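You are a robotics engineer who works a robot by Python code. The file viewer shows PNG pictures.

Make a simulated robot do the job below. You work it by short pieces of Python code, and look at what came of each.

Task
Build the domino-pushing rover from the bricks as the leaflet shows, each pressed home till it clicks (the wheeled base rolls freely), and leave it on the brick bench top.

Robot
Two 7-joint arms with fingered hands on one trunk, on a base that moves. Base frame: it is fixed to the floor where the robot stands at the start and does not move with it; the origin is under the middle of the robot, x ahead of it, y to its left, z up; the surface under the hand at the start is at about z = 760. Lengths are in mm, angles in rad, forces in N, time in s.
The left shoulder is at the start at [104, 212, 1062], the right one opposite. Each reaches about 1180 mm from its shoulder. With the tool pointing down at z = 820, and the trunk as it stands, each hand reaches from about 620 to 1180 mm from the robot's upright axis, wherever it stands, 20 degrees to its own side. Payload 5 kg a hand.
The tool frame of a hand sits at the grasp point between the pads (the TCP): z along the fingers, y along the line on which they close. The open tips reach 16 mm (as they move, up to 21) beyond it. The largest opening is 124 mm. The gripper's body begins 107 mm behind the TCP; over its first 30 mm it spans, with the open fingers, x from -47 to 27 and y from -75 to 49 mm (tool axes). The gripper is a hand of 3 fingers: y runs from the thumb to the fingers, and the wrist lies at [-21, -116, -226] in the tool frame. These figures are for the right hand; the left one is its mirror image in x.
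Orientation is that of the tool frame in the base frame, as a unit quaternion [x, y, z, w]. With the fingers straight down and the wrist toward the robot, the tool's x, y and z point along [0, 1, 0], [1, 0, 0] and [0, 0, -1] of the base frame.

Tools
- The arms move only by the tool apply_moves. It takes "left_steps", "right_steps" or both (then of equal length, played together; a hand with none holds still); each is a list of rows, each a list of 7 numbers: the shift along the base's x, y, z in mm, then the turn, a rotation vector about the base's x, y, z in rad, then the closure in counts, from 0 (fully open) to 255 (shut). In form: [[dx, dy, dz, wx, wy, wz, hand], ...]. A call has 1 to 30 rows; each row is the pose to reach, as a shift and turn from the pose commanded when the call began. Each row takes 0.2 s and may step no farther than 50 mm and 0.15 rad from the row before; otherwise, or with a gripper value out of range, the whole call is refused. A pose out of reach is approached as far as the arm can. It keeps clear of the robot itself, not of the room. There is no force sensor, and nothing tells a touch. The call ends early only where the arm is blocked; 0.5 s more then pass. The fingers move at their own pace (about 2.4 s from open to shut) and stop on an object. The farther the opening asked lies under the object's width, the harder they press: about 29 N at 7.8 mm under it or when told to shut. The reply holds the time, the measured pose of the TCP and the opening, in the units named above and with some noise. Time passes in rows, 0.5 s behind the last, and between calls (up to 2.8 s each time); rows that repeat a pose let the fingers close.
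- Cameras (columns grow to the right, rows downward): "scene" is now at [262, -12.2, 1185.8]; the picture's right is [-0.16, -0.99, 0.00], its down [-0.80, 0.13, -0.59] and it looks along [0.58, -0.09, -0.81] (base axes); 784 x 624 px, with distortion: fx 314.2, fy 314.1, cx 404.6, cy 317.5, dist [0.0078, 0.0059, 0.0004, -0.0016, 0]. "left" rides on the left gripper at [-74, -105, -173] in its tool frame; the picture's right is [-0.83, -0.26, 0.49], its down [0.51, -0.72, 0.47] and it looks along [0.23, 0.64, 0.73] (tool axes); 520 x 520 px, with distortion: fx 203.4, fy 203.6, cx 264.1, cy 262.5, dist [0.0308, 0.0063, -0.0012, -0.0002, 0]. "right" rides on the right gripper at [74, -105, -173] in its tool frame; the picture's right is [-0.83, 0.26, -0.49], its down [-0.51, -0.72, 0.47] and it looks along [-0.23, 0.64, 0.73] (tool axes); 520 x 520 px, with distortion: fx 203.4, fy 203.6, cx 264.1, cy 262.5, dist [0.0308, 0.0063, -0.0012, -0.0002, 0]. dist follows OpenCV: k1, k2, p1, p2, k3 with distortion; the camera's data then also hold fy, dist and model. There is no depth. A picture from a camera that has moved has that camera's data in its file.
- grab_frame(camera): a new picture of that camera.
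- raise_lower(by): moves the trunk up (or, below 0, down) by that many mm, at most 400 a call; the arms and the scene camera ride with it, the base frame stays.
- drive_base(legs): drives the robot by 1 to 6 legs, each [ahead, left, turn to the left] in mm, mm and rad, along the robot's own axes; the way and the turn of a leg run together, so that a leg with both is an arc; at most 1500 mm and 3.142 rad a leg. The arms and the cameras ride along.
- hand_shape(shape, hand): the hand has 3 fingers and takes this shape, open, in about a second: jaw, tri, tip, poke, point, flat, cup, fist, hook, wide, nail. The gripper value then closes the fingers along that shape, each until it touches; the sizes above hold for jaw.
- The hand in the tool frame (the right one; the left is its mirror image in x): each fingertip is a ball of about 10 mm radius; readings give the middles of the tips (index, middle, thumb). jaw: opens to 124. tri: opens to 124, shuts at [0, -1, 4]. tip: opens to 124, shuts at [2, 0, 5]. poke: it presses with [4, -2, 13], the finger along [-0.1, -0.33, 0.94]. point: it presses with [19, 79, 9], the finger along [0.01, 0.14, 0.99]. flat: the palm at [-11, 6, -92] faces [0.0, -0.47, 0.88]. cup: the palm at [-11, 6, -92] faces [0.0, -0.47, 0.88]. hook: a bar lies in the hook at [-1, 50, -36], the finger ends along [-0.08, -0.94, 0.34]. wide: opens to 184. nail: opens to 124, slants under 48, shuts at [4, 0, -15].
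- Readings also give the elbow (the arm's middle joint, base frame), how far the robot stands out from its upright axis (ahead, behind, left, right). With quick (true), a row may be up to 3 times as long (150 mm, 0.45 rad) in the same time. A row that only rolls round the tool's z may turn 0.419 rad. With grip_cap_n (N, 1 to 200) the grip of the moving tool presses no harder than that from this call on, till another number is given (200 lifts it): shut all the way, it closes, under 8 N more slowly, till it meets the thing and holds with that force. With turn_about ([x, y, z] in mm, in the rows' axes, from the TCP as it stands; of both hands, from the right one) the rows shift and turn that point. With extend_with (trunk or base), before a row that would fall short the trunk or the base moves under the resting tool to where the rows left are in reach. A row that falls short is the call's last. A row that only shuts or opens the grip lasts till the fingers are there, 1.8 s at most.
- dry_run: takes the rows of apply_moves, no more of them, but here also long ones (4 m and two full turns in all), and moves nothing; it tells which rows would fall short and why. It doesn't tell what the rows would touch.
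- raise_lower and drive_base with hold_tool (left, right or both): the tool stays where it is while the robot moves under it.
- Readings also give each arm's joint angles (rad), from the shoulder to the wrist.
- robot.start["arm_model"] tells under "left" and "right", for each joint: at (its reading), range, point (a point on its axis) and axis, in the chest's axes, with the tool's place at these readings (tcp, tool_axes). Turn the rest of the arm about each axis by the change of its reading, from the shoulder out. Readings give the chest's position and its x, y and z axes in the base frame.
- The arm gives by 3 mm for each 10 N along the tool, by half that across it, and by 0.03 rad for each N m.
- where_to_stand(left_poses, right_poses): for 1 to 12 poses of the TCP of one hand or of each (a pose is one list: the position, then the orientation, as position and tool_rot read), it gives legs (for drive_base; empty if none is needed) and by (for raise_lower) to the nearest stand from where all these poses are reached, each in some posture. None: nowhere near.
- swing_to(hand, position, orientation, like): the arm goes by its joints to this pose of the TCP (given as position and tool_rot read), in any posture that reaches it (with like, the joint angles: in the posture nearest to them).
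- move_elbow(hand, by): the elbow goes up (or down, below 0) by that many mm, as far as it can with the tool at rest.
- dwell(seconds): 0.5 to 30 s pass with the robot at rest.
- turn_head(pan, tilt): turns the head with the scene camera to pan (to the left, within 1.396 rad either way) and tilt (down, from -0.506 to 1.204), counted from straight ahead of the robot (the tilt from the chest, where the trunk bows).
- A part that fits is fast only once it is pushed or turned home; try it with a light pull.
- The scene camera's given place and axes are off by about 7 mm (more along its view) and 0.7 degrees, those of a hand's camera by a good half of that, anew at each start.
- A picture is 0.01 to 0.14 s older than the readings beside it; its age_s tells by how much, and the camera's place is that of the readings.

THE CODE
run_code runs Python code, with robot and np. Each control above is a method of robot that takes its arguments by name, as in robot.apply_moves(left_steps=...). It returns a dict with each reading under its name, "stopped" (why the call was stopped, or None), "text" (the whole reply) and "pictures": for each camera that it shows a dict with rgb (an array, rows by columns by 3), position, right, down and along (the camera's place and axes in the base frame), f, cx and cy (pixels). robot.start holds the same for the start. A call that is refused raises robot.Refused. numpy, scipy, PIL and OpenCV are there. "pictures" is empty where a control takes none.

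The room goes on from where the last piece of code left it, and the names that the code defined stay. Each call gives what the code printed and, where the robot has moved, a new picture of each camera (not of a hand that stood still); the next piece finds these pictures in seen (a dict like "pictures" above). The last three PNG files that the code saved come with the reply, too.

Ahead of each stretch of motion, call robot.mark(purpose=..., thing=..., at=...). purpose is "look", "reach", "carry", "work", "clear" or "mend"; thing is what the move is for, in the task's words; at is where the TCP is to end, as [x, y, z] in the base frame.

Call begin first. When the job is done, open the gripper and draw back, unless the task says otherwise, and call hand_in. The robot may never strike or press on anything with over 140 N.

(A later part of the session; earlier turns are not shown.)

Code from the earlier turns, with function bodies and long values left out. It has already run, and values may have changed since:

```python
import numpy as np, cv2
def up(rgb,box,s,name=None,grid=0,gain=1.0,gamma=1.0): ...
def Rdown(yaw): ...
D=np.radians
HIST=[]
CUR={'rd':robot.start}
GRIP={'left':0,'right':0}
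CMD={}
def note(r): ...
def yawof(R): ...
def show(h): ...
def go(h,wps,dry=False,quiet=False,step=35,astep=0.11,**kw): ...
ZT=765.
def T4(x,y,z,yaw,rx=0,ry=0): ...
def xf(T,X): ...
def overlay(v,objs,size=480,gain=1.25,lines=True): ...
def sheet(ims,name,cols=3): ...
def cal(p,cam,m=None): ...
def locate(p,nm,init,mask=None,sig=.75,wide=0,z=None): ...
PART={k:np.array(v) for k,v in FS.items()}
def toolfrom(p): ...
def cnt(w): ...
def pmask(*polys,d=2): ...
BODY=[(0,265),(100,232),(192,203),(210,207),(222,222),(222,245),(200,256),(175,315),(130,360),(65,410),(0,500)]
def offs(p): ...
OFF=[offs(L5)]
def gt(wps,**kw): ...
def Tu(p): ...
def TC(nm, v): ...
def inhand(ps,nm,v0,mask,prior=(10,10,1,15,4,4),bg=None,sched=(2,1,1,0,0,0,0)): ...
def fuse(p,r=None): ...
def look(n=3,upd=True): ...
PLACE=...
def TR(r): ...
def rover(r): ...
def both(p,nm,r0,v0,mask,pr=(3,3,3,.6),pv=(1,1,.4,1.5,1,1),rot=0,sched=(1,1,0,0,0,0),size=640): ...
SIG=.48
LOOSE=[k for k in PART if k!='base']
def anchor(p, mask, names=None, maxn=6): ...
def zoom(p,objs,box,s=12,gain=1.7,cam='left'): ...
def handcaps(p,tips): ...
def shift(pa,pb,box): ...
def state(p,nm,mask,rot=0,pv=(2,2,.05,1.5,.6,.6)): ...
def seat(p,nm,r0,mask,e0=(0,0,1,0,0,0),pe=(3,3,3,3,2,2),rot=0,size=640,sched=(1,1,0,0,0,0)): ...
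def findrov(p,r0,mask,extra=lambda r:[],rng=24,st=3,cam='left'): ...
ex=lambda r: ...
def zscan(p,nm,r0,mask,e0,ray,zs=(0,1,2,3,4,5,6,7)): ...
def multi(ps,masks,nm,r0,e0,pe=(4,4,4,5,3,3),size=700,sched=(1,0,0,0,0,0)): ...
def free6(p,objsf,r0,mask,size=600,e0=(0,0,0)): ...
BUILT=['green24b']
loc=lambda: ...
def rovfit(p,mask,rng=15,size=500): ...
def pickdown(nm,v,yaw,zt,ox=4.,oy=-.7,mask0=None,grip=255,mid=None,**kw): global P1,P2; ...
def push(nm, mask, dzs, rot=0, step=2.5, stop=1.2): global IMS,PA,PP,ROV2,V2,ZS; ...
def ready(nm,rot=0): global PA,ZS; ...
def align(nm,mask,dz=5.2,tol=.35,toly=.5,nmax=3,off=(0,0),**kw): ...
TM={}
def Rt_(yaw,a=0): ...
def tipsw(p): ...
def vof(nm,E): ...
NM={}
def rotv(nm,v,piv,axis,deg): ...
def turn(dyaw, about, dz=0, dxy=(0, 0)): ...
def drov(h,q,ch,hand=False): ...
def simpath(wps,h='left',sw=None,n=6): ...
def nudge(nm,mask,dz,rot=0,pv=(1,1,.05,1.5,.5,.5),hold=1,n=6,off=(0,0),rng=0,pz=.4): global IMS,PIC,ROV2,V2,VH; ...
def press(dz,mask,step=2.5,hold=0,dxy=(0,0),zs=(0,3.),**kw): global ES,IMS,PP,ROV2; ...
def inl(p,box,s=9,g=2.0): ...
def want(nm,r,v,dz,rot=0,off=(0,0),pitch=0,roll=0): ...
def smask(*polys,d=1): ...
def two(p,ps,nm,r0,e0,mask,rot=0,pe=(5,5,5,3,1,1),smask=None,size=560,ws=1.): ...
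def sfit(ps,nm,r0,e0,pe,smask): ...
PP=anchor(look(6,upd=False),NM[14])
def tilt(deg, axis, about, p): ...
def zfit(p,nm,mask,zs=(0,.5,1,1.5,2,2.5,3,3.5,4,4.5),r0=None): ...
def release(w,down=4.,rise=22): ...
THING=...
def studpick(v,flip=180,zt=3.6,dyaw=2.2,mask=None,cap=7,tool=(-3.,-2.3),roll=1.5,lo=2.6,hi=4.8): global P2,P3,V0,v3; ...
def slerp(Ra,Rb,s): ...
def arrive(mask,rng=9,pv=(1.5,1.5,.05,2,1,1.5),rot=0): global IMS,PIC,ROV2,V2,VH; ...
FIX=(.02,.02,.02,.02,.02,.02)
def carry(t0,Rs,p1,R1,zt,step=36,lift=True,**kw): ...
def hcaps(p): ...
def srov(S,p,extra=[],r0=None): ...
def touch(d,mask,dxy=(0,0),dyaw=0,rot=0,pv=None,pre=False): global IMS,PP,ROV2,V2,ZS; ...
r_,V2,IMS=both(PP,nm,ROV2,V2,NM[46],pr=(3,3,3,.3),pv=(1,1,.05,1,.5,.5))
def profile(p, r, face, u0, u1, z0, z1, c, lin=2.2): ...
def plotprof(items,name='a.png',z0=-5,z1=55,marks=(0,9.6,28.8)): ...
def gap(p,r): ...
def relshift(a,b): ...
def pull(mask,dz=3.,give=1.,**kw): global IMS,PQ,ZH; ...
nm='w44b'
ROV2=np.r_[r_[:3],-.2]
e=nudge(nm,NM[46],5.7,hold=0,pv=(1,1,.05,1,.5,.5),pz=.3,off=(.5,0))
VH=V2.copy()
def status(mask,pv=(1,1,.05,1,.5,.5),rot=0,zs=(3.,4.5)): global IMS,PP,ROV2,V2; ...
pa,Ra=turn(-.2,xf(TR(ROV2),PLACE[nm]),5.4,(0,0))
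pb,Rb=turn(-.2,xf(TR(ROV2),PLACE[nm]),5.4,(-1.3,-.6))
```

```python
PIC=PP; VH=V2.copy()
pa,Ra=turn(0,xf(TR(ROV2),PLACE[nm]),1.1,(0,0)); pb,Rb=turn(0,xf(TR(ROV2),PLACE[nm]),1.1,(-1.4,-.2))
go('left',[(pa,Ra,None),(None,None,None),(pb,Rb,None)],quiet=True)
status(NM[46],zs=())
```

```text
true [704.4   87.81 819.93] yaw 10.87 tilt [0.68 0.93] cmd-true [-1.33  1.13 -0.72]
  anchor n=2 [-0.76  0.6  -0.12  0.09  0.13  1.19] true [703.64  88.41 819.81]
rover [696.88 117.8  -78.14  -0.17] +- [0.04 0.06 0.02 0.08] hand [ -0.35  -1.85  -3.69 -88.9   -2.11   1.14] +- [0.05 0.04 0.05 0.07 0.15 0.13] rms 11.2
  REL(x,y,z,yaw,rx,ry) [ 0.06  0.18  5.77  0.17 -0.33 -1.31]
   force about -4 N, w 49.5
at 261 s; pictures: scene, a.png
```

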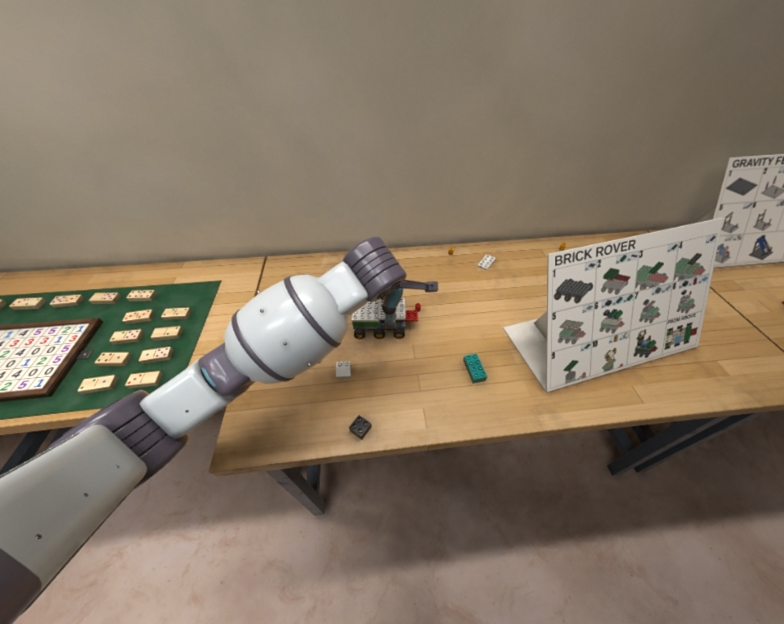

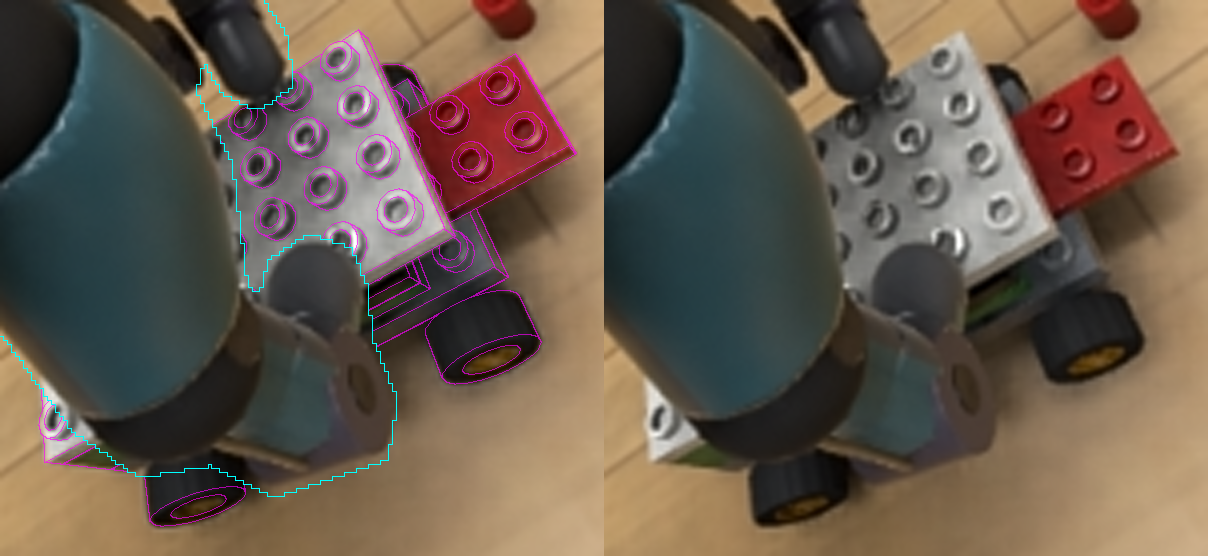

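```python
PIC=PP; VH=V2.copy()
pa,Ra=turn(0,xf(TR(ROV2),PLACE[nm]),0,(-.3,0))
go('left',[(pa+[0,0,-d],Ra,None) for d in (2,4,6.5)],quiet=True)
status(NM[46])
```

```text
true [703.87  87.77 818.83] yaw 10.89 tilt [0.96 0.95] cmd-true [-0.86  1.46 -6.12]
  anchor n=2 [-0.21  0.06 -0.84 -0.11  0.08  0.77] true [703.66  87.83 817.99]
rover [697.14 117.05 -77.7   -0.26] +- [0.04 0.06 0.02 0.08] hand [ -0.19  -1.71  -3.71 -88.91  -1.82   1.11] +- [0.05 0.04 0.05 0.07 0.15 0.12] rms 11.2
  REL(x,y,z,yaw,rx,ry) [-0.3  -0.08  4.02 -0.28 -0.02 -1.07]
   force about 13 N, w 49.7
rover [697.09 116.96 -77.7   -0.1 ] SEAT w44b [-0.86  0.62  3.   -0.17  0.08 -0.14] +- [0.05 0.05 0.02 0.08 0.08 0.09] rms 11.3
rover [697.14 117.02 -77.69  -0.24] SEAT w44b [-0.38 -0.32  4.5  -0.01 -0.09 -0.18] +- [0.05 0.05 0.02 0.08 0.08 0.09] rms 11.2
at 262 s; pictures: scene, a.png
```

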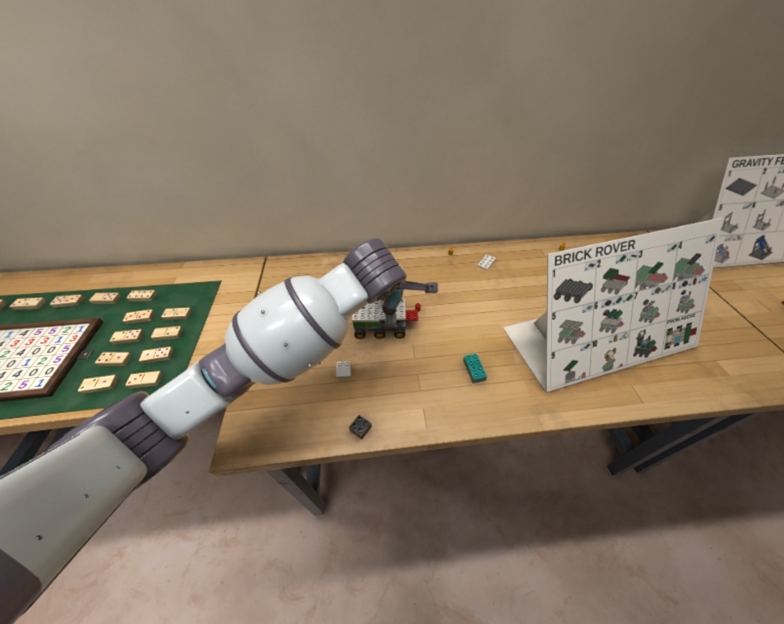

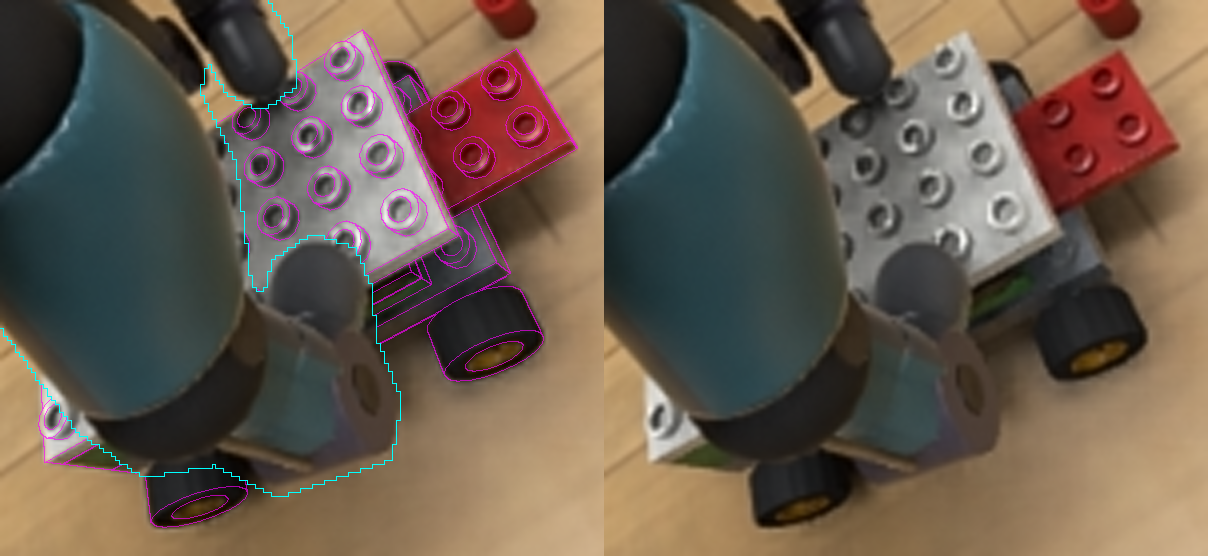

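```python
import inspect
print(nm,ROV2,CMD['left'][0],VH)
robot.mark(purpose='work',thing=THING[nm],at=[703.7,87.8,813.5])
press(14,NM[46],2.6,hold=1,grip_cap_n=15)
zfit(PP,nm,NM[46]); sheet(IMS,'a.png',2)
```

```text
w44b [697.14 117.05 -77.7   -0.26] [703.01  89.24 812.71] [ -0.35  -1.85  -3.69 -88.9   -2.11   1.14]
  true [703.48  87.6  812.59] yaw 11.07 tilt [1.14 0.73] cmd-true [ -0.47   1.63 -13.88]
  anchor n=2 [-0.23  0.3  -0.32 -0.06  0.01  0.83] true [703.25  87.9  812.27]
  roll search [(0.188, 0.0), (0.245, -1.5), (0.297, 1.5), (0.39, -3.0)]
rover [697.04 117.59 -77.69  -0.37] SEAT w44b [-0.04 -0.01  0.16 -0.32  0.1  -0.21] +- [0.04 0.04 0.08 0.07 0.11 0.14] rms 10.7
rover [697.01 117.53 -77.7   -0.28] SEAT w44b [-0.04 -0.05  0.34 -0.38 -0.   -0.1 ] +- [0.04 0.04 0.09 0.08 0.11 0.15] rms 10.8
   hand z 812.27, force about 39 N, w 47.1 tips [[-3.0, 34.2, -14.8], [12.0, -2.0, -71.3], [-3.7, -33.6, -16.0]]
   zfit [0.41 0.44 0.51 0.58 0.65 0.72 0.76 0.79 0.81 0.81] -> -0.04
at 264 s; pictures: scene, left, a.png
```

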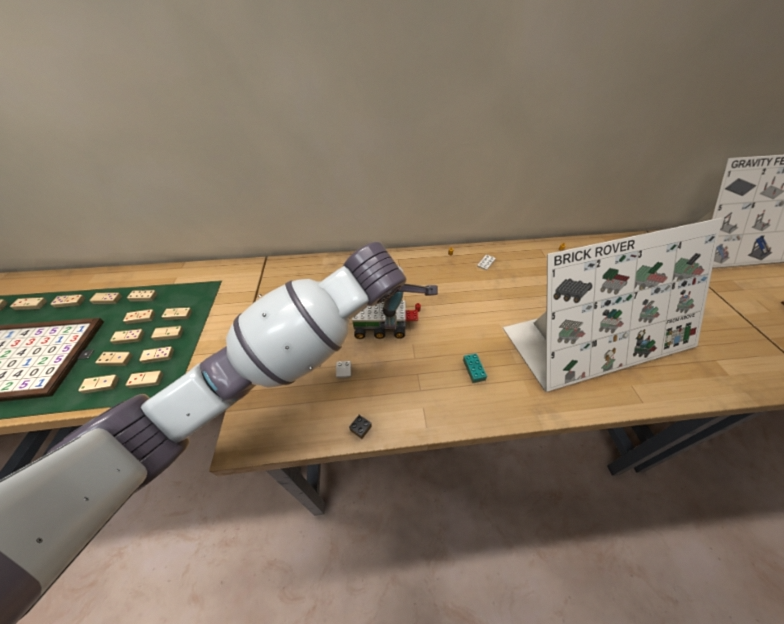

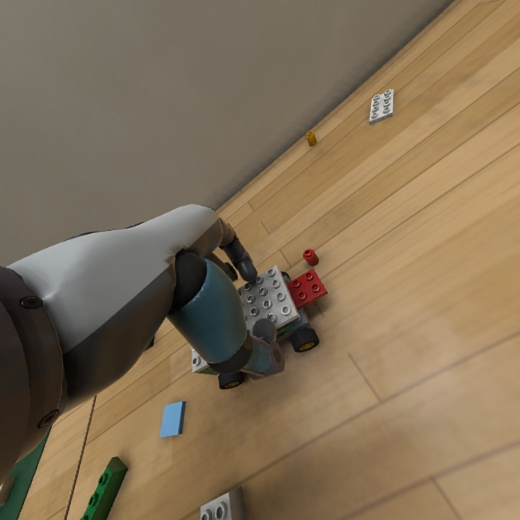

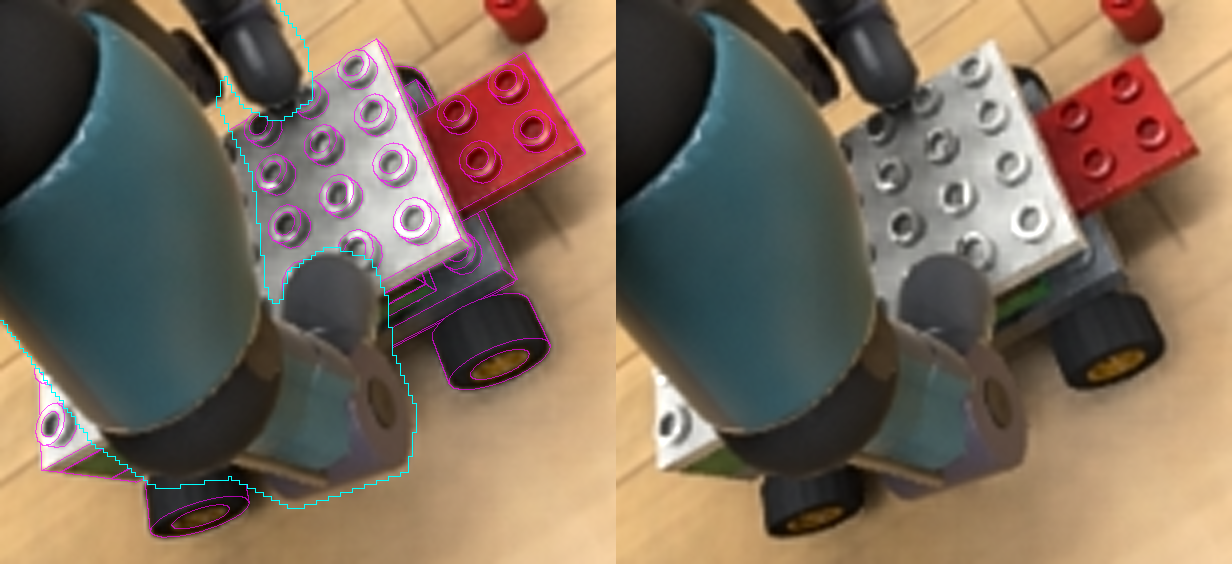

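```python
BUILT.append(nm)
x=pull(NM[46],dz=3,give=1.5,grip_cap_n=10); print(x); sheet(IMS,'a.png',2); show('left')
```

```text
true [703.46  87.04 818.01] yaw 10.56 tilt [0.61 0.87] cmd-true [-0.45  2.2  -2.15]
  anchor n=2 [-0.05  0.68 -0.66  0.18  0.22  1.06] true [703.41  87.72 817.36]
  roll search [(0.262, 0.0), (0.288, -1.5), (0.306, 1.5), (0.379, -3.0)]
rover x,y,yaw,dz,roll,pitch [697.22 116.09 -78.37   1.87   0.22  -2.17] rms 11.4
   hand rose 3.6 over its seat height; part rose 3.1
[697.22 116.09 -78.37   1.87   0.22  -2.17]
left t 264.8 pos [703.8  87.  818.5] err [ 0.79 -2.24  2.63] yaw 10.5 rerr(deg) [ 0.   -0.06 -0.14] w 49.8 q [ 1.01  0.56 -0.71  1.92  0.26 -1.56  0.93] elb [283.8, 384.5, 906.1] tips [[-3.6, 33.0, -13.6], [12.0, -2.0, -71.3], [-2.5, -33.7, -14.4]]
at 265 s; pictures: scene, left, a.png
```

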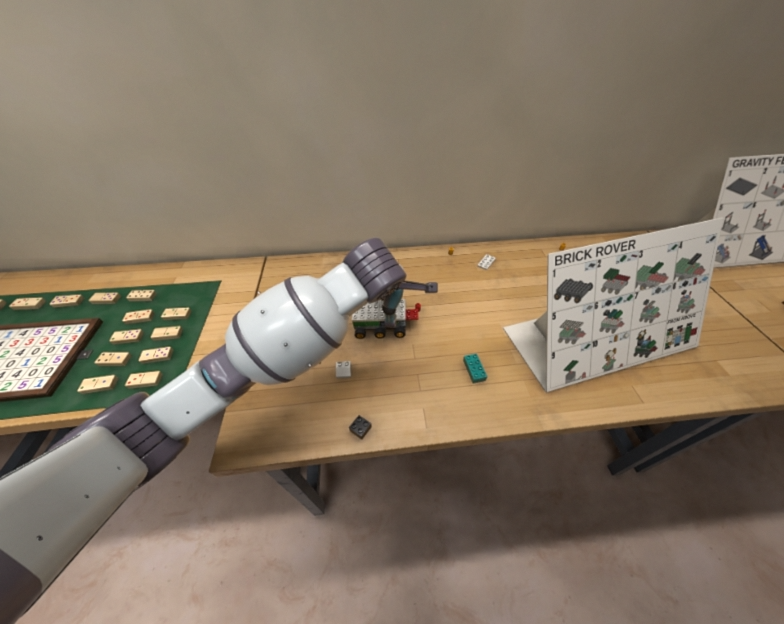

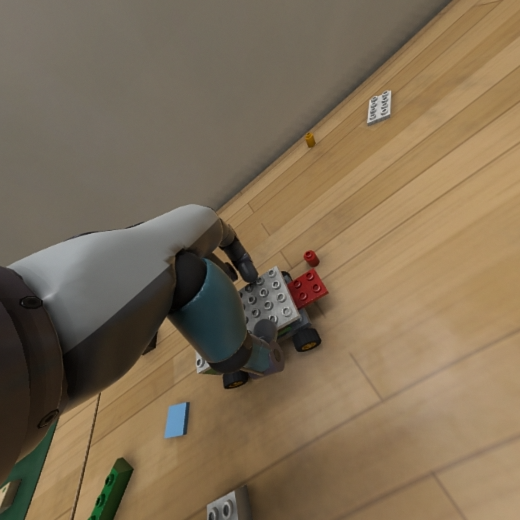

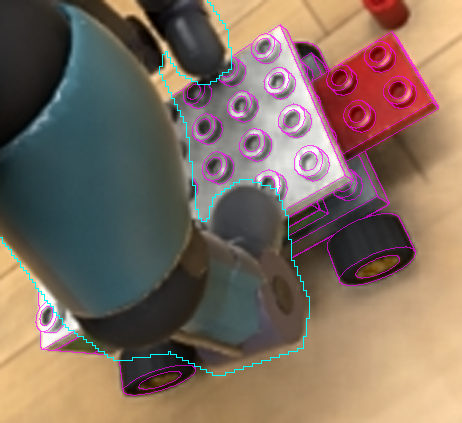

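```python
last=None
for r in HIST:
    tp=np.array(r['left_fingertips']); 
    s=(round(r['left_width']/3),round(tp[0,2]/2),round(tp[1,2]/20))
    if s!=last and r['t']<150: print(r['t'],r['left_width'],tp.tolist(),np.round(r['left_position'],1))
    last=s
print(PART['dg22'],LOOSE)
R=Rdown(D(-113)); 
simpath([((703.5,87.5,850),None,None),((560,90,860),Rdown(D(-50)),None),((425,90,830),R,None),((425,90,778),R,None)])
print(FIX,SIG)
```

```text
1.5 123.7 [[-8.5, 71.3, 4.1], [15.9, 70.7, 5.1], [-0.2, -71.3, 2.7]] [ 824.7  129.7 1013.3]
12.0 58.2 [[-7.7, 37.1, 5.6], [14.3, 40.7, 5.0], [-0.2, -37.9, 3.2]] [1051.2 -308.6  835.9]
15.5 26.3 [[-9.6, 20.4, 5.9], [14.3, 23.5, 4.4], [0.1, -25.7, 4.5]] [1053.  -305.1  778.5]
17.0 23.6 [[-8.2, 20.8, 5.8], [16.5, 22.2, 4.6], [0.0, -25.6, 3.4]] [1044.4 -295.7  855.8]
31.7 25.4 [[-8.7, 20.4, 4.5], [14.7, 21.7, 4.3], [0.0, -25.6, 3.4]] [688.5 123.5 813.7]
33.6 46.7 [[-9.2, 33.2, 5.8], [14.9, 33.1, 4.5], [-0.2, -33.4, 2.8]] [688.4 125.4 816. ]
37.6 3.4 [[-7.9, 7.5, 3.7], [15.0, 9.7, 3.4], [0.6, -12.1, 4.7]] [691.3 128.4 833.9]
43.6 56.9 [[-9.0, 38.6, 4.7], [16.0, 38.7, 4.6], [0.1, -39.9, 2.7]] [691.  128.7 849.9]
47.5 3.2 [[-7.8, 10.1, 3.9], [15.0, 10.3, 3.5], [0.1, -12.1, 3.3]] [694.6 114.1 834.2]
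48.8 1.3 [[-9.0, 11.0, 4.8], [15.9, 7.9, 3.1], [-0.8, -13.9, 3.6]] [695.4 111.8 832.5]
49.7 3.1 [[-8.0, 11.8, 5.4], [15.9, 7.9, 3.1], [-0.8, -13.9, 3.6]] [695.8 111.4 832.2]
57.2 68.0 [[-9.0, 46.4, 4.7], [15.6, 45.8, 5.4], [0.6, -46.1, 4.4]] [697.7 114.7 856.5]
59.1 84.1 [[-9.3, 51.5, 4.5], [16.0, 51.4, 4.4], [0.2, -53.3, 4.2]] [688.9 129.5 813.4]
60.6 57.8 [[-7.8, 38.2, 4.5], [15.6, 38.4, 4.7], [-0.6, -41.1, 3.4]] [688.7 129.8 813.6]
61.6 53.3 [[-8.7, 37.5, 4.5], [15.0, 37.8, 5.3], [0.1, -40.3, 4.2]] [690.1 129.8 825.4]
65.6 53.8 [[-9.3, 36.5, 5.7], [15.0, 37.8, 5.3], [-0.4, -41.1, 2.6]] [694.8 129.2 812.9]
75.3 75.2 [[-9.8, 48.3, 5.5], [16.2, 46.9, 4.7], [-0.7, -48.9, 3.0]] [688.4 161.1 811.6]
79.7 79.7 [[-9.3, 48.7, 5.0], [15.7, 49.3, 4.7], [0.1, -51.1, 2.8]] [688.1 158.4 817.4]
81.4 56.5 [[-7.8, 37.2, 4.5], [15.9, 36.7, 3.6], [-0.1, -39.4, 2.7]] [688.4 158.3 817.4]
82.9 54.8 [[-8.9, 38.2, 4.5], [14.9, 37.9, 3.6], [-0.1, -39.4, 2.7]] [689.  158.1 819.1]
91.6 81.3 [[-9.4, 51.0, 4.9], [16.3, 51.0, 3.8], [-0.2, -52.2, 2.9]] [686.6 156.9 833.6]
94.2 85.1 [[-9.1, 52.8, 5.0], [16.8, 51.6, 3.6], [-0.4, -54.1, 2.5]] [492.1 -77.4 824.6]
97.5 54.5 [[-8.0, 36.2, 4.8], [15.1, 36.7, 5.0], [0.1, -40.1, 4.5]] [491.3 -77.6 779. ]
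105.8 53.8 [[-7.9, 35.9, 5.6], [16.4, 37.1, 4.5], [1.0, -40.9, 3.3]] [693.  127.7 814.8]
111.7 80.4 [[-8.6, 50.5, 5.3], [15.9, 51.8, 4.7], [0.5, -52.2, 2.8]] [693.8 130.  841.2]
112.6 111.7 [[-0.8, 70.0, 3.6], [13.9, -4.2, -51.2], [-0.5, -72.1, 1.8]] [694.  129.9 841. ]
114.0 79.3 [[0.0, 47.8, 5.1], [12.8, -3.7, -57.8], [0.1, -48.7, 4.2]] [689.1 137.6 816.9]
114.9 69.9 [[-0.5, 43.6, 4.8], [12.8, -4.9, -56.5], [-0.4, -46.2, 4.1]] [690.5 133.5 813.2]
116.0 57.4 [[0.3, 37.9, 4.6], [13.1, -4.4, -61.0], [-0.1, -39.3, 3.0]] [690.5 133.6 813.2]
116.7 54.2 [[-1.4, 37.9, 4.8], [13.0, -5.4, -67.6], [0.4, -39.0, 3.5]] [690.3 134.3 814.4]
117.2 54.2 [[-1.4, 37.9, 4.8], [13.0, -2.9, -70.8], [0.4, -39.0, 3.5]] [692.6 138.3 814.1]
121.0 54.2 [[0.3, 38.2, 5.2], [13.0, -2.9, -70.8], [0.4, -39.0, 3.5]] [691.7 135.4 809.6]
124.8 83.5 [[0.2, 52.5, 4.5], [12.4, -5.4, -58.5], [0.6, -52.8, 3.1]] [691.7 137.1 808.4]
129.2 50.2 [[0.0, 34.2, 5.7], [12.9, -3.1, -56.9], [0.2, -36.2, 2.9]] [423.  233.8 800.2]
130.4 43.4 [[-0.8, 31.7, 4.6], [12.9, -3.1, -56.9], [0.3, -33.0, 4.5]] [423.  236.4 778.1]
131.2 39.4 [[-0.8, 26.6, 5.9], [13.2, -4.6, -58.0], [-0.4, -25.4, 2.9]] [422.8 232.5 775.9]
132.7 16.7 [[-2.3, 16.6, 4.9], [12.8, -3.8, -59.6], [-0.3, -22.3, 4.5]] [422.4 234.4 778.5]
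134.2 56.0 [[0.3, 39.5, 3.9], [12.7, -4.4, -56.7], [0.3, -35.9, 2.5]] [424.8 233.4 775.8]
135.6 27.6 [[-1.2, 20.5, 5.0], [12.7, -4.4, -56.7], [0.1, -31.9, 4.0]] [426.4 236.3 778.4]
136.9 17.1 [[-2.3, 13.0, 4.6], [13.1, -4.0, -62.4], [0.1, -26.9, 3.3]] [425.8 235.8 778.2]
138.0 7.0 [[-2.8, 9.9, 5.8], [12.2, -4.6, -57.6], [-0.6, -18.3, 3.1]] [423.6 235.1 788.3]
138.8 23.0 [[-1.5, 24.3, 5.5], [12.1, -4.3, -57.1], [-0.5, -25.1, 4.0]] [424.4 234.5 798.8]
139.8 112.8 [[-0.2, 69.7, 2.7], [12.1, -4.3, -57.1], [0.2, -70.6, 2.3]] [424.3 234.6 798.4]
145.7 43.2 [[-2.9, 30.2, -15.2], [13.6, -4.1, -57.9], [-1.8, -33.7, -15.5]] [424.5 239.3 785.8]
147.0 43.8 [[-3.8, 32.5, -15.3], [12.3, -4.6, -56.1], [-3.3, -32.0, -16.7]] [424.4 238.9 757.4]
[424.79  89.72 -23.16] ['dg22', 'teal', 'wslope', 'blue', 'gslope', 'black22', 'redcyl', 'y1', 'w24', 'y2', 'grey22', 'greenpl2']
  sim [703.5  87.5 850. ] True [ 1.04  0.56 -0.69  1.95  0.29 -1.62  0.92] sw 47 leaf/wall/bench/rover [216. 232.  86. 158.]
  sim [560.  90. 860.] True [ 0.77  0.71 -0.4   2.17  0.95 -1.39 -0.11] sw 47 leaf/wall/bench/rover [252. 256.  82. 187.]
  sim [425.  90. 830.] True [ 0.71  0.7  -0.4   2.17  1.44 -1.71 -1.06] sw 47 leaf/wall/bench/rover [283. 416.  71. 228.]
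  sim [425.  90. 778.] True [ 0.65  0.69 -0.43  2.11  1.37 -1.66 -1.14] sw 48 leaf/wall/bench/rover [351. 428.  62. 187.]
(0.02, 0.02, 0.02, 0.02, 0.02, 0.02) 0.48
at 265 s; pictures: none, as the robot has not moved
```

```python
p0,R0=CMD['left']; robot.mark(purpose='clear',thing=THING[nm],at=[703.5,87.5,850.])
go('left',[(p0+[0,0,-4.2],None,None,2.5),(p0+[0,0,-2.2],None,cnt(52)),(None,None,None),(p0+[0,0,10],None,None,8),(p0+[0,0,36],None,None,16)],quiet=True)
OFF[0]=(np.array([-.4,1.5,-1.2]),OFF[0][1])
PA=anchor(look(5,upd=False),NM[50]); ROV2,im=rovfit(PA,NM[50],rng=6)
for n_ in ('w44a','w44b'): zfit(PA,n_,NM[50])
note(robot.hand_shape(shape='tip',hand='left')); GRIP['left']=0
nm='dg22'; v=PART[nm]; R=Rdown(D(v[2]-90)); robot.mark(purpose='reach',thing=THING[nm],at=[float(v[0]),float(v[1]),ZT+19])
Rs=Rdown(D(10.9))
gt([((640,92,860),slerp(Rs,R,.25),cnt(95)),((500,92,850),slerp(Rs,R,.8),cnt(60)),((435,90,825),R,cnt(50),28),((v[0],v[1],ZT+44),R,cnt(50),14)],astep=.14,grip_cap_n=200)
P1=anchor(look(5),TM[50]); OFF[0]=offs(P1)
v1,sd,vw,ob=locate(cal(P1,'left'),nm,v,mask=TM[50],sig=SIG); print(v1,sd,v); sheet(im+[overlay(vw,ob,gain=2)],'a.png',2)
```

```text
true [704.46  87.31 853.06] yaw 10.58 tilt [0.81 0.87] cmd-true [-1.45  1.93 -1.19]
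  anchor n=3 [-0.59  0.81  0.03  0.72  0.48  0.52] true [703.87  88.12 853.08]
  roll search [(0.234, -3.0), (0.253, 0.0), (0.423, 3.0), (0.448, -6.0)]
rover [697.15 119.13 -78.41  -0.03] rms 11.4
   zfit [0.28 0.31 0.38 0.46 0.52 0.57 0.62 0.65 0.66 0.68] -> -0.20
   zfit [0.37 0.4  0.47 0.55 0.61 0.66 0.7  0.72 0.73 0.74] -> -0.19
left t 272.2 pos [425.4  89.3 802.2] err [ 1.01 -1.92  0.52] yaw -113.2 rerr(deg) [ 0.04 -0.1  -0.  ] w 49.6 q [ 0.96  0.96 -0.84  2.14  1.57 -1.34 -1.07] elb [205.0, 527.3, 1007.0] tips [[-1.2, 34.0, 4.5], [13.6, -5.3, -56.5], [0.0, -36.0, 3.3]]
  true [424.92  89.07 802.43] yaw -113.21 tilt [-0.14 -0.09] cmd-true [-0.53  2.15 -0.75]
  anchor n=1 [-0.92  0.27 -0.27  0.02  0.07  0.  ] true [424.    89.34 802.16]
[424.97  89.62 -22.92] [0.03 0.04 0.16] [424.79  89.72 -23.16]
at 272 s; pictures: scene, left, a.png
```

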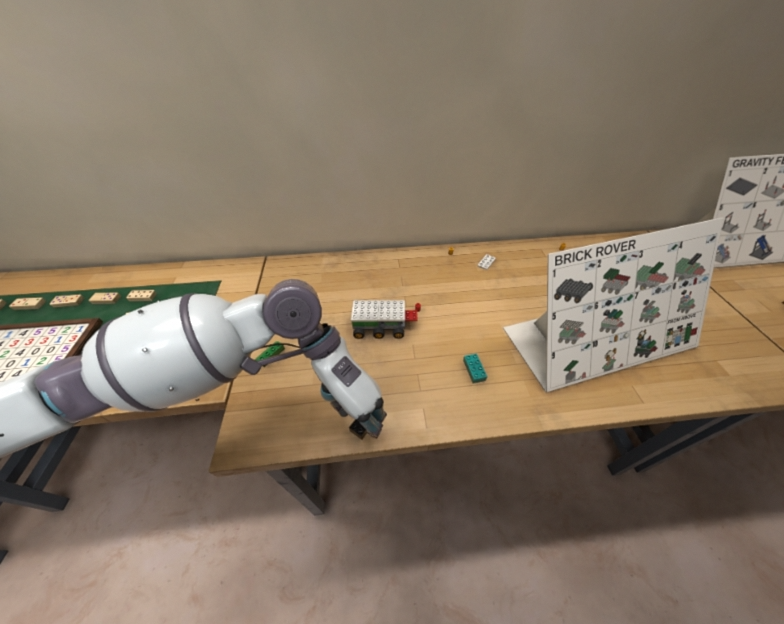

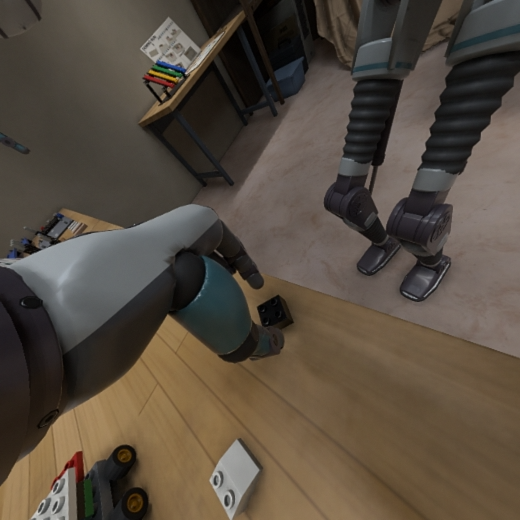

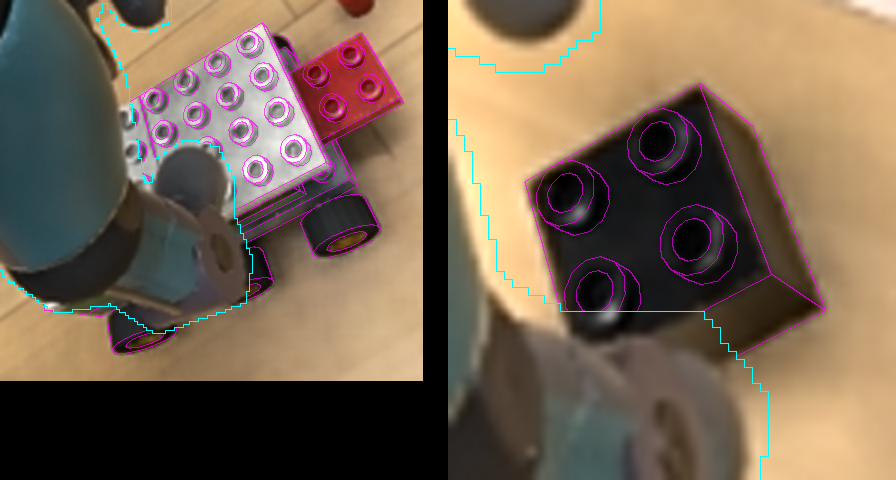

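```python
R=Rdown(D(v1[2]-90)); xy=v1[:2]-(R@np.array([-.8,-1.0,0]))[:2]
gt([(np.r_[xy,ZT+18.3],R,None,9),(None,None,255),(None,None,None)],grip_cap_n=200)
P3=anchor(look(6),TM[50]|TM[20]); OFF[0]=offs(P3); LOOSE.remove(nm)
v3,sd,vw,ob=locate(cal(P3,'left'),nm,v1,mask=TM[50]|TM[20],sig=SIG); print(v3,sd)
Tp=T4(v3[0],v3[1],ZT,D(v3[2]-90)); print(xf(np.linalg.inv(Tp),tipsw(P3)))
up(P3['rgb'],(200,230,330,380),7,'b.png',grid=10,gain=1.6); sheet([overlay(vw,ob,gain=2)],'a.png')
```

```text
left t 275.1 pos [425.3  89.1 776.5] err [-0.41 -1.17 -0.19] yaw -113.2 rerr(deg) [-0.05  0.04 -0.3 ] w 22.9 q [ 0.93  0.95 -0.85  2.11  1.54 -1.32 -1.11] elb [202.0, 523.4, 997.4] tips [[-1.7, 22.3, 4.9], [11.9, -4.9, -65.9], [1.1, -22.3, 3.4]]
  true [425.79  89.31 777.2 ] yaw -113.21 tilt [-0.12 -0.04] cmd-true [-0.08  0.95 -0.51]
  anchor n=0 [0. 0. 0. 0. 0. 0.] true [425.79  89.31 777.2 ]
[426.67  89.47 -27.22] [0.04 0.06 0.2 ]
[[ 22.91  -0.86  13.46]
 [-21.78  -1.19  14.89]]
at 275 s; pictures: scene, left, b.png, a.png
```

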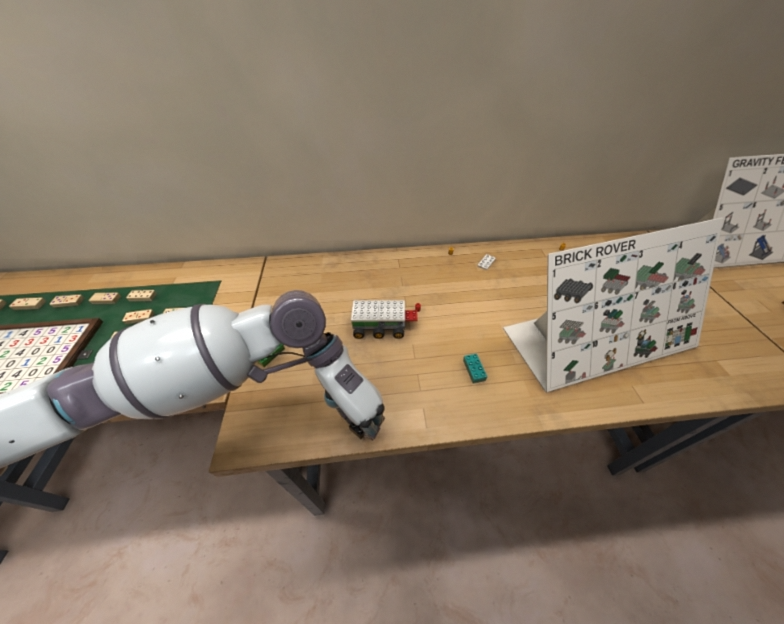

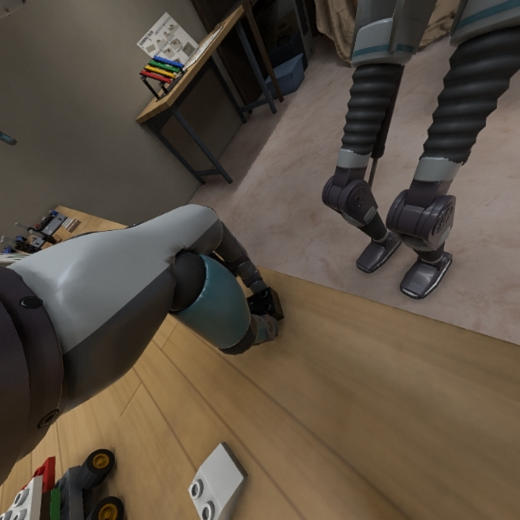

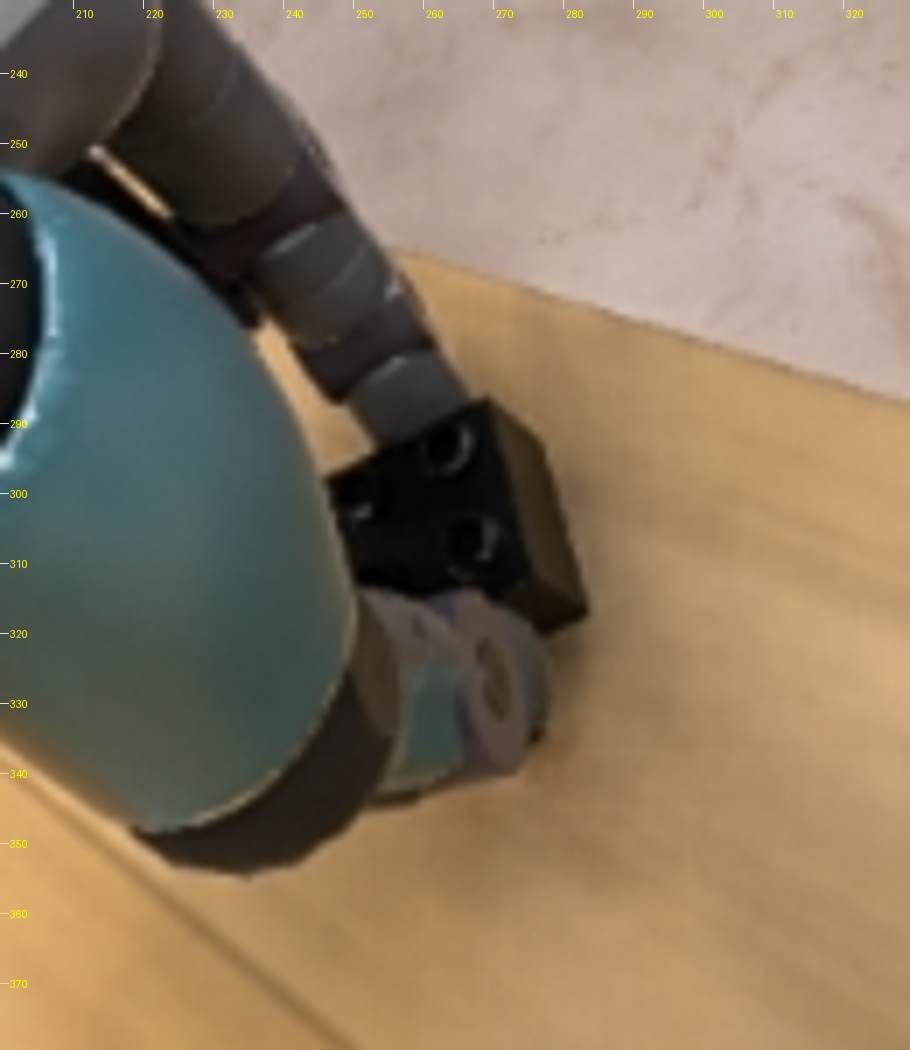

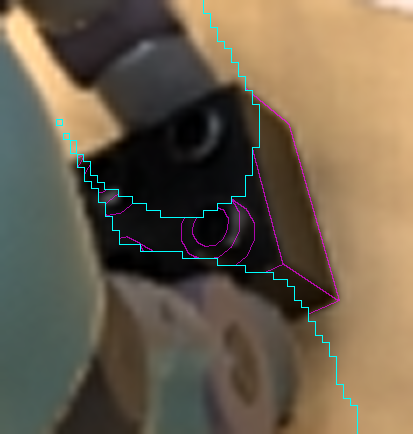

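```python
TM[23]=pmask(BODY,[(205,215),(226,227),(244,247),(256,266),(267,286),(253,293),(249,288),(242,283),(238,277),(236,278),(215,262)],[(195,250),(215,259),(235,277),(246,296),(250,314),(268,313),(275,319),(279,327),(277,335),(273,340),(252,345),(235,354),(218,349),(195,335)],d=1)
v3,sd,vw,ob=locate(cal(P3,'left'),nm,v3,mask=TM[23],sig=SIG); print(v3,sd)
V0=vof(nm,np.linalg.inv(Tu(P3))@T4(v3[0],v3[1],ZT,D(v3[2]-90))); print('V0',V0)
vv,im=inhand([P3],nm,V0,TM[23],prior=(3,3,.05,5,3,3))
sheet([overlay(vw,ob,gain=2)]+im,'a.png')
p1,R1=want(nm,ROV2,V0,9); print(p1,yawof(R1))
simpath([((426,89,800),None,None),((560,130,860),None,None),(p1+[0,0,20],R1,None),(p1,R1,None)])
```

```text
[426.7   89.61 -26.86] [0.04 0.05 0.19]
V0 [ -0.64   0.73 -18.32  -3.64   0.1    0.09]
inhand dg22 [ -0.63   0.77 -18.33  -3.59  -0.47   1.54] +- [0.06 0.04 0.05 0.21 0.23 0.41] rms [4.2]
[686.98 165.35 844.19] -74.76869004660834
  sim [426.  89. 800.] True [ 0.95  0.96 -0.84  2.14  1.56 -1.33 -1.07] sw 69 leaf/wall/bench/rover [351. 427. 147. 188.]
  sim [560. 130. 860.] True [ 1.25  0.91 -0.91  1.84  1.74 -1.45 -1.21] sw 70 leaf/wall/bench/rover [324. 287. 168. 197.]
  sim [686.98 165.35 864.19] True [ 1.28  0.89 -0.86  1.67  1.57 -1.2  -0.76] sw 68 leaf/wall/bench/rover [312. 221. 216. 216.]
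  sim [686.98 165.35 844.19] True [ 1.26  0.88 -0.87  1.65  1.56 -1.18 -0.78] sw 69 leaf/wall/bench/rover [319. 221. 204. 210.]
at 275 s; pictures: a.png
```

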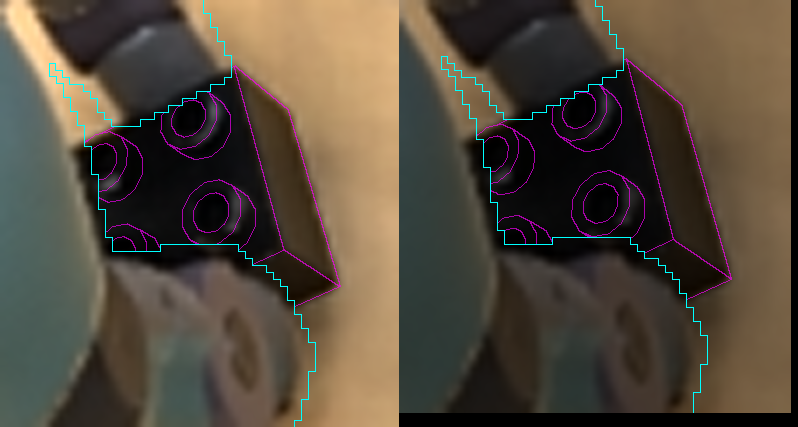

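```python
VH=V0.copy(); t0,Rs=toolfrom(P3); p1,R1=want(nm,ROV2,VH,9)
robot.mark(purpose='carry',thing=THING[nm],at=[float(x) for x in p1-[0,0,9]])
carry(t0,Rs,p1,R1,p1[2]+22)
arrive(TM[23],rng=6,pv=(1,1,.05,1.5,1,1))
```

```text
left t 278.7 pos [687.6 165.4 844. ] err [ 0.7  -0.9   0.32] yaw -74.4 rerr(deg) [-0.36  0.02  0.07] w 23.4 q [ 1.18  0.83 -0.73  1.65  1.49 -1.25 -0.78] elb [282.7, 486.0, 1013.8] tips [[-1.7, 22.3, 4.9], [11.7, -2.4, -71.2], [-1.6, -23.7, 2.8]]
  true [687.36 164.86 844.09] yaw -74.37 tilt [ 0.03 -0.42] cmd-true [-0.46  1.44 -0.41]
  anchor n=3 [-0.42 -0.26 -1.08 -0.2  -0.15  0.5 ] true [686.95 164.6  843.02]
  roll search [(0.208, 0.0), (0.254, -3.0), (0.343, -6.0), (0.399, 3.0)]
rover [697.35 119.38 -78.49  -0.42] +- [0.04 0.06 0.04 0.08] hand [ -0.61  -0.55 -18.33  -0.88  -0.7    0.16] +- [0.17 0.09 0.05 0.37 0.46 0.73] rms 13.1
  REL(x,y,z,yaw,rx,ry) [ 1.17 -1.9   8.22  3.25 -0.77 -0.3 ]
at 279 s; pictures: scene, left, a.png
```

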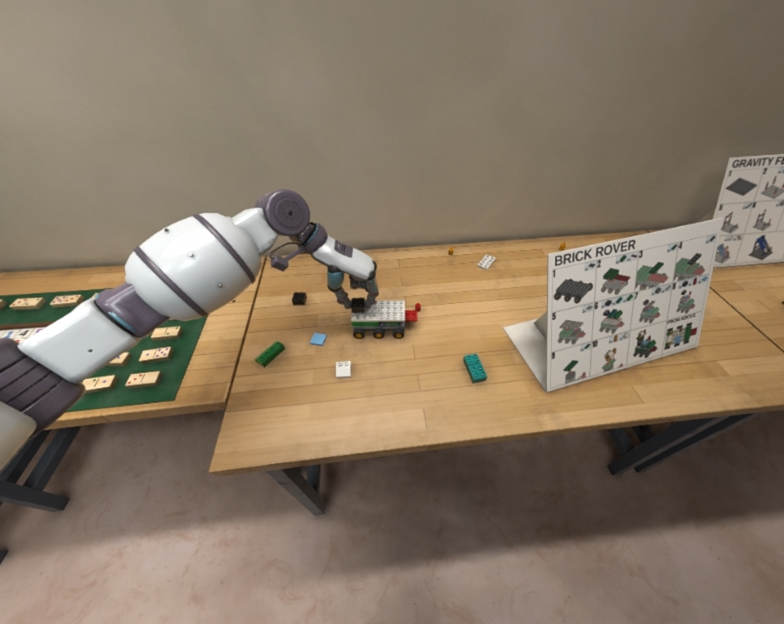

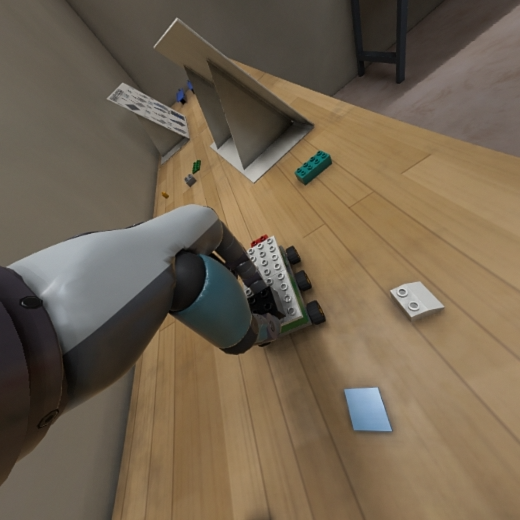

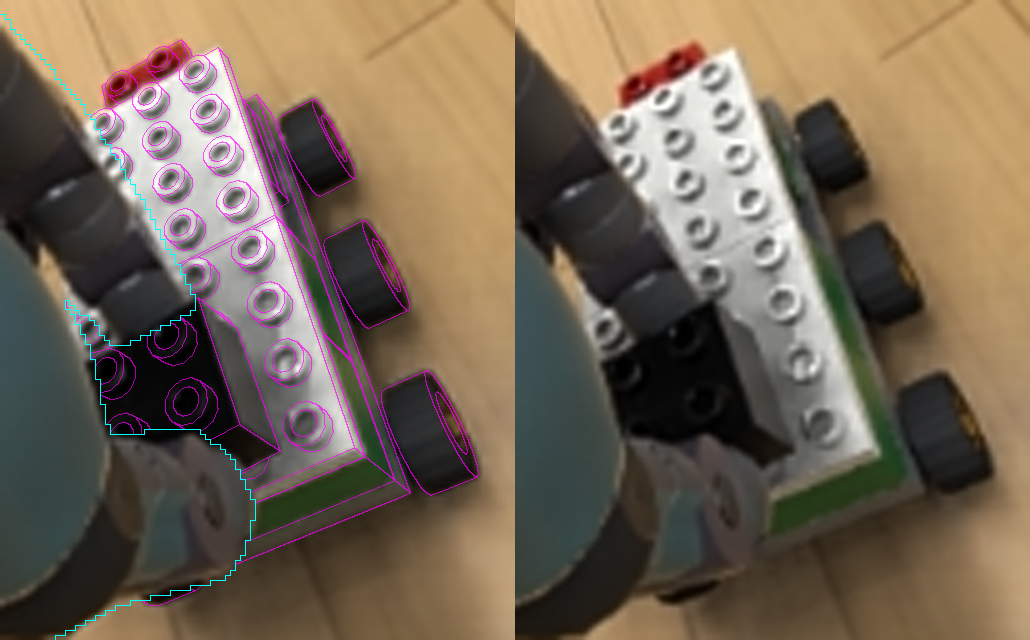

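```python
PIC=anchor(look(10),TM[23]); OFF[0]=offs(PIC)
ROV2,V2,IMS=both(PIC,nm,ROV2,V2,TM[23],pr=(3,3,3,.4),pv=(2,2,.05,4,2,2),sched=(1,0,0,0,0,0))
ROV2,V3,IMS=both(PIC,nm,ROV2,np.r_[V2[:4],0,0],TM[23],pr=(3,3,3,.4),pv=(2,2,.05,4,.1,.1),sched=(1,0,0,0,0,0))
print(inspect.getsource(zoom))
ob=rover(ROV2)+[(nm,Tu(PIC)@TC(nm,V2))]
z=zoom(PIC,ob,(238,275,300,335),s=12,gain=1.7)
sheet([z,inl(PIC,(238,275,300,335),12,1.7)],'a.png',2)
```

```text
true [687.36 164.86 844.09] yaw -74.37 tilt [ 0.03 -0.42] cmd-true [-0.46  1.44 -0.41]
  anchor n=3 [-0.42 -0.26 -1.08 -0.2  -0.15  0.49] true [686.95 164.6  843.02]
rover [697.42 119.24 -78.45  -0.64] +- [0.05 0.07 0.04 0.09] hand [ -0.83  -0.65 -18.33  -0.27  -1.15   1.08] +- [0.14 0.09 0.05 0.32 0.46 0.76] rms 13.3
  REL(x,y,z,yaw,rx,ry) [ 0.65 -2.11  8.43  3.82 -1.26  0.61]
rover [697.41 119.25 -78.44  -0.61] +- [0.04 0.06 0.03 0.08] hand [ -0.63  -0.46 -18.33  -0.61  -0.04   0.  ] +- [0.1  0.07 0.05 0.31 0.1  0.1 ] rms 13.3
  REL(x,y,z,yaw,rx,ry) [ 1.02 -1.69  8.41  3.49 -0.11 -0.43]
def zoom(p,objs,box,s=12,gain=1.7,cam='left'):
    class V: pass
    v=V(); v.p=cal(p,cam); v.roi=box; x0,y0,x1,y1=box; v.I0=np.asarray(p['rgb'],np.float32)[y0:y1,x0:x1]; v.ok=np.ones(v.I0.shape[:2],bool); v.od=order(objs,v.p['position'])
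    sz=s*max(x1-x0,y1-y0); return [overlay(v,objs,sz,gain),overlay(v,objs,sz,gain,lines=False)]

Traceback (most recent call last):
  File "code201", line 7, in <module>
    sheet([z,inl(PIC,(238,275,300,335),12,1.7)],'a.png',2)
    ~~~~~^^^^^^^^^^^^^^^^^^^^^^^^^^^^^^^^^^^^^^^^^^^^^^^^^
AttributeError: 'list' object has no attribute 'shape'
at 279 s; pictures: none, as the robot has not moved
```

```python
z2=zoom(PIC,rover(ROV2)+[(nm,Tu(PIC)@TC(nm,V3))],(238,275,300,335),s=10,gain=1.7)
z=zoom(PIC,ob,(238,275,300,335),s=10,gain=1.7)
sheet([z[0],z2[0],z[1]],'a.png',3)
```

```text
at 279 s; pictures: a.png
```

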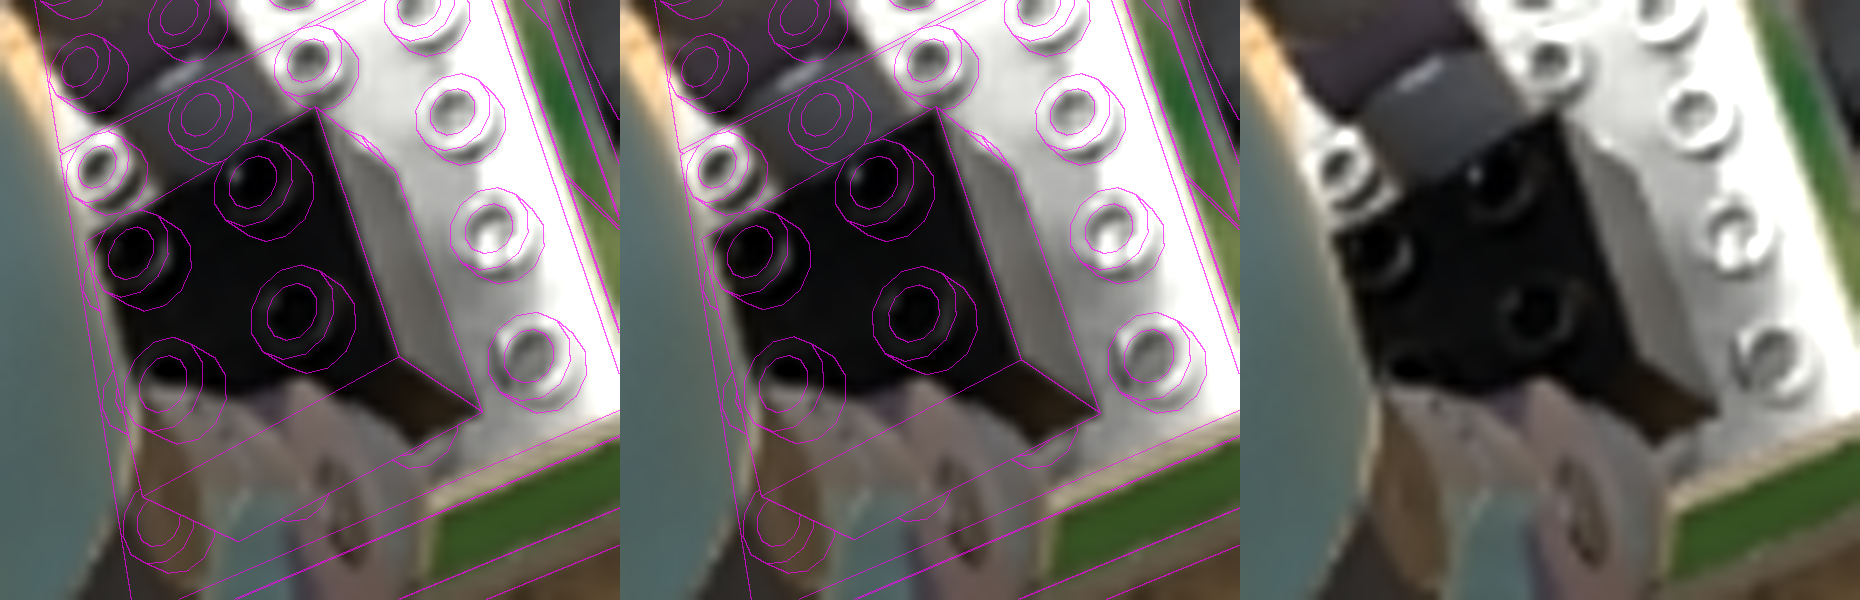

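```python
VH=np.r_[(V2[:4]+V3[:4])/2,-.3,.3]
e=nudge(nm,TM[23],6.0,pv=(1,1,.05,1.5,.3,.3),n=8); print(e); sheet(IMS,'a.png',2)
```

```text
true [687.95 166.69 840.8 ] yaw -78.03 tilt [0.55 0.29] cmd-true [0.44 0.72 0.47]
  anchor n=3 [-0.21 -0.47 -0.47 -0.64 -0.14 -0.04] true [687.73 166.22 840.33]
rover [697.35 119.16 -78.4   -0.79] +- [0.04 0.06 0.03 0.08] hand [ -0.58  -0.53 -18.33  -0.88  -0.42   0.35] +- [0.12 0.08 0.05 0.32 0.25 0.28] rms 11.8
  REL(x,y,z,yaw,rx,ry) [-0.71 -0.37  5.89 -0.51  0.17  0.49]
[-0.75 -0.37  5.9  -0.41  0.2   0.47]
at 279 s; pictures: scene, left, a.png
```

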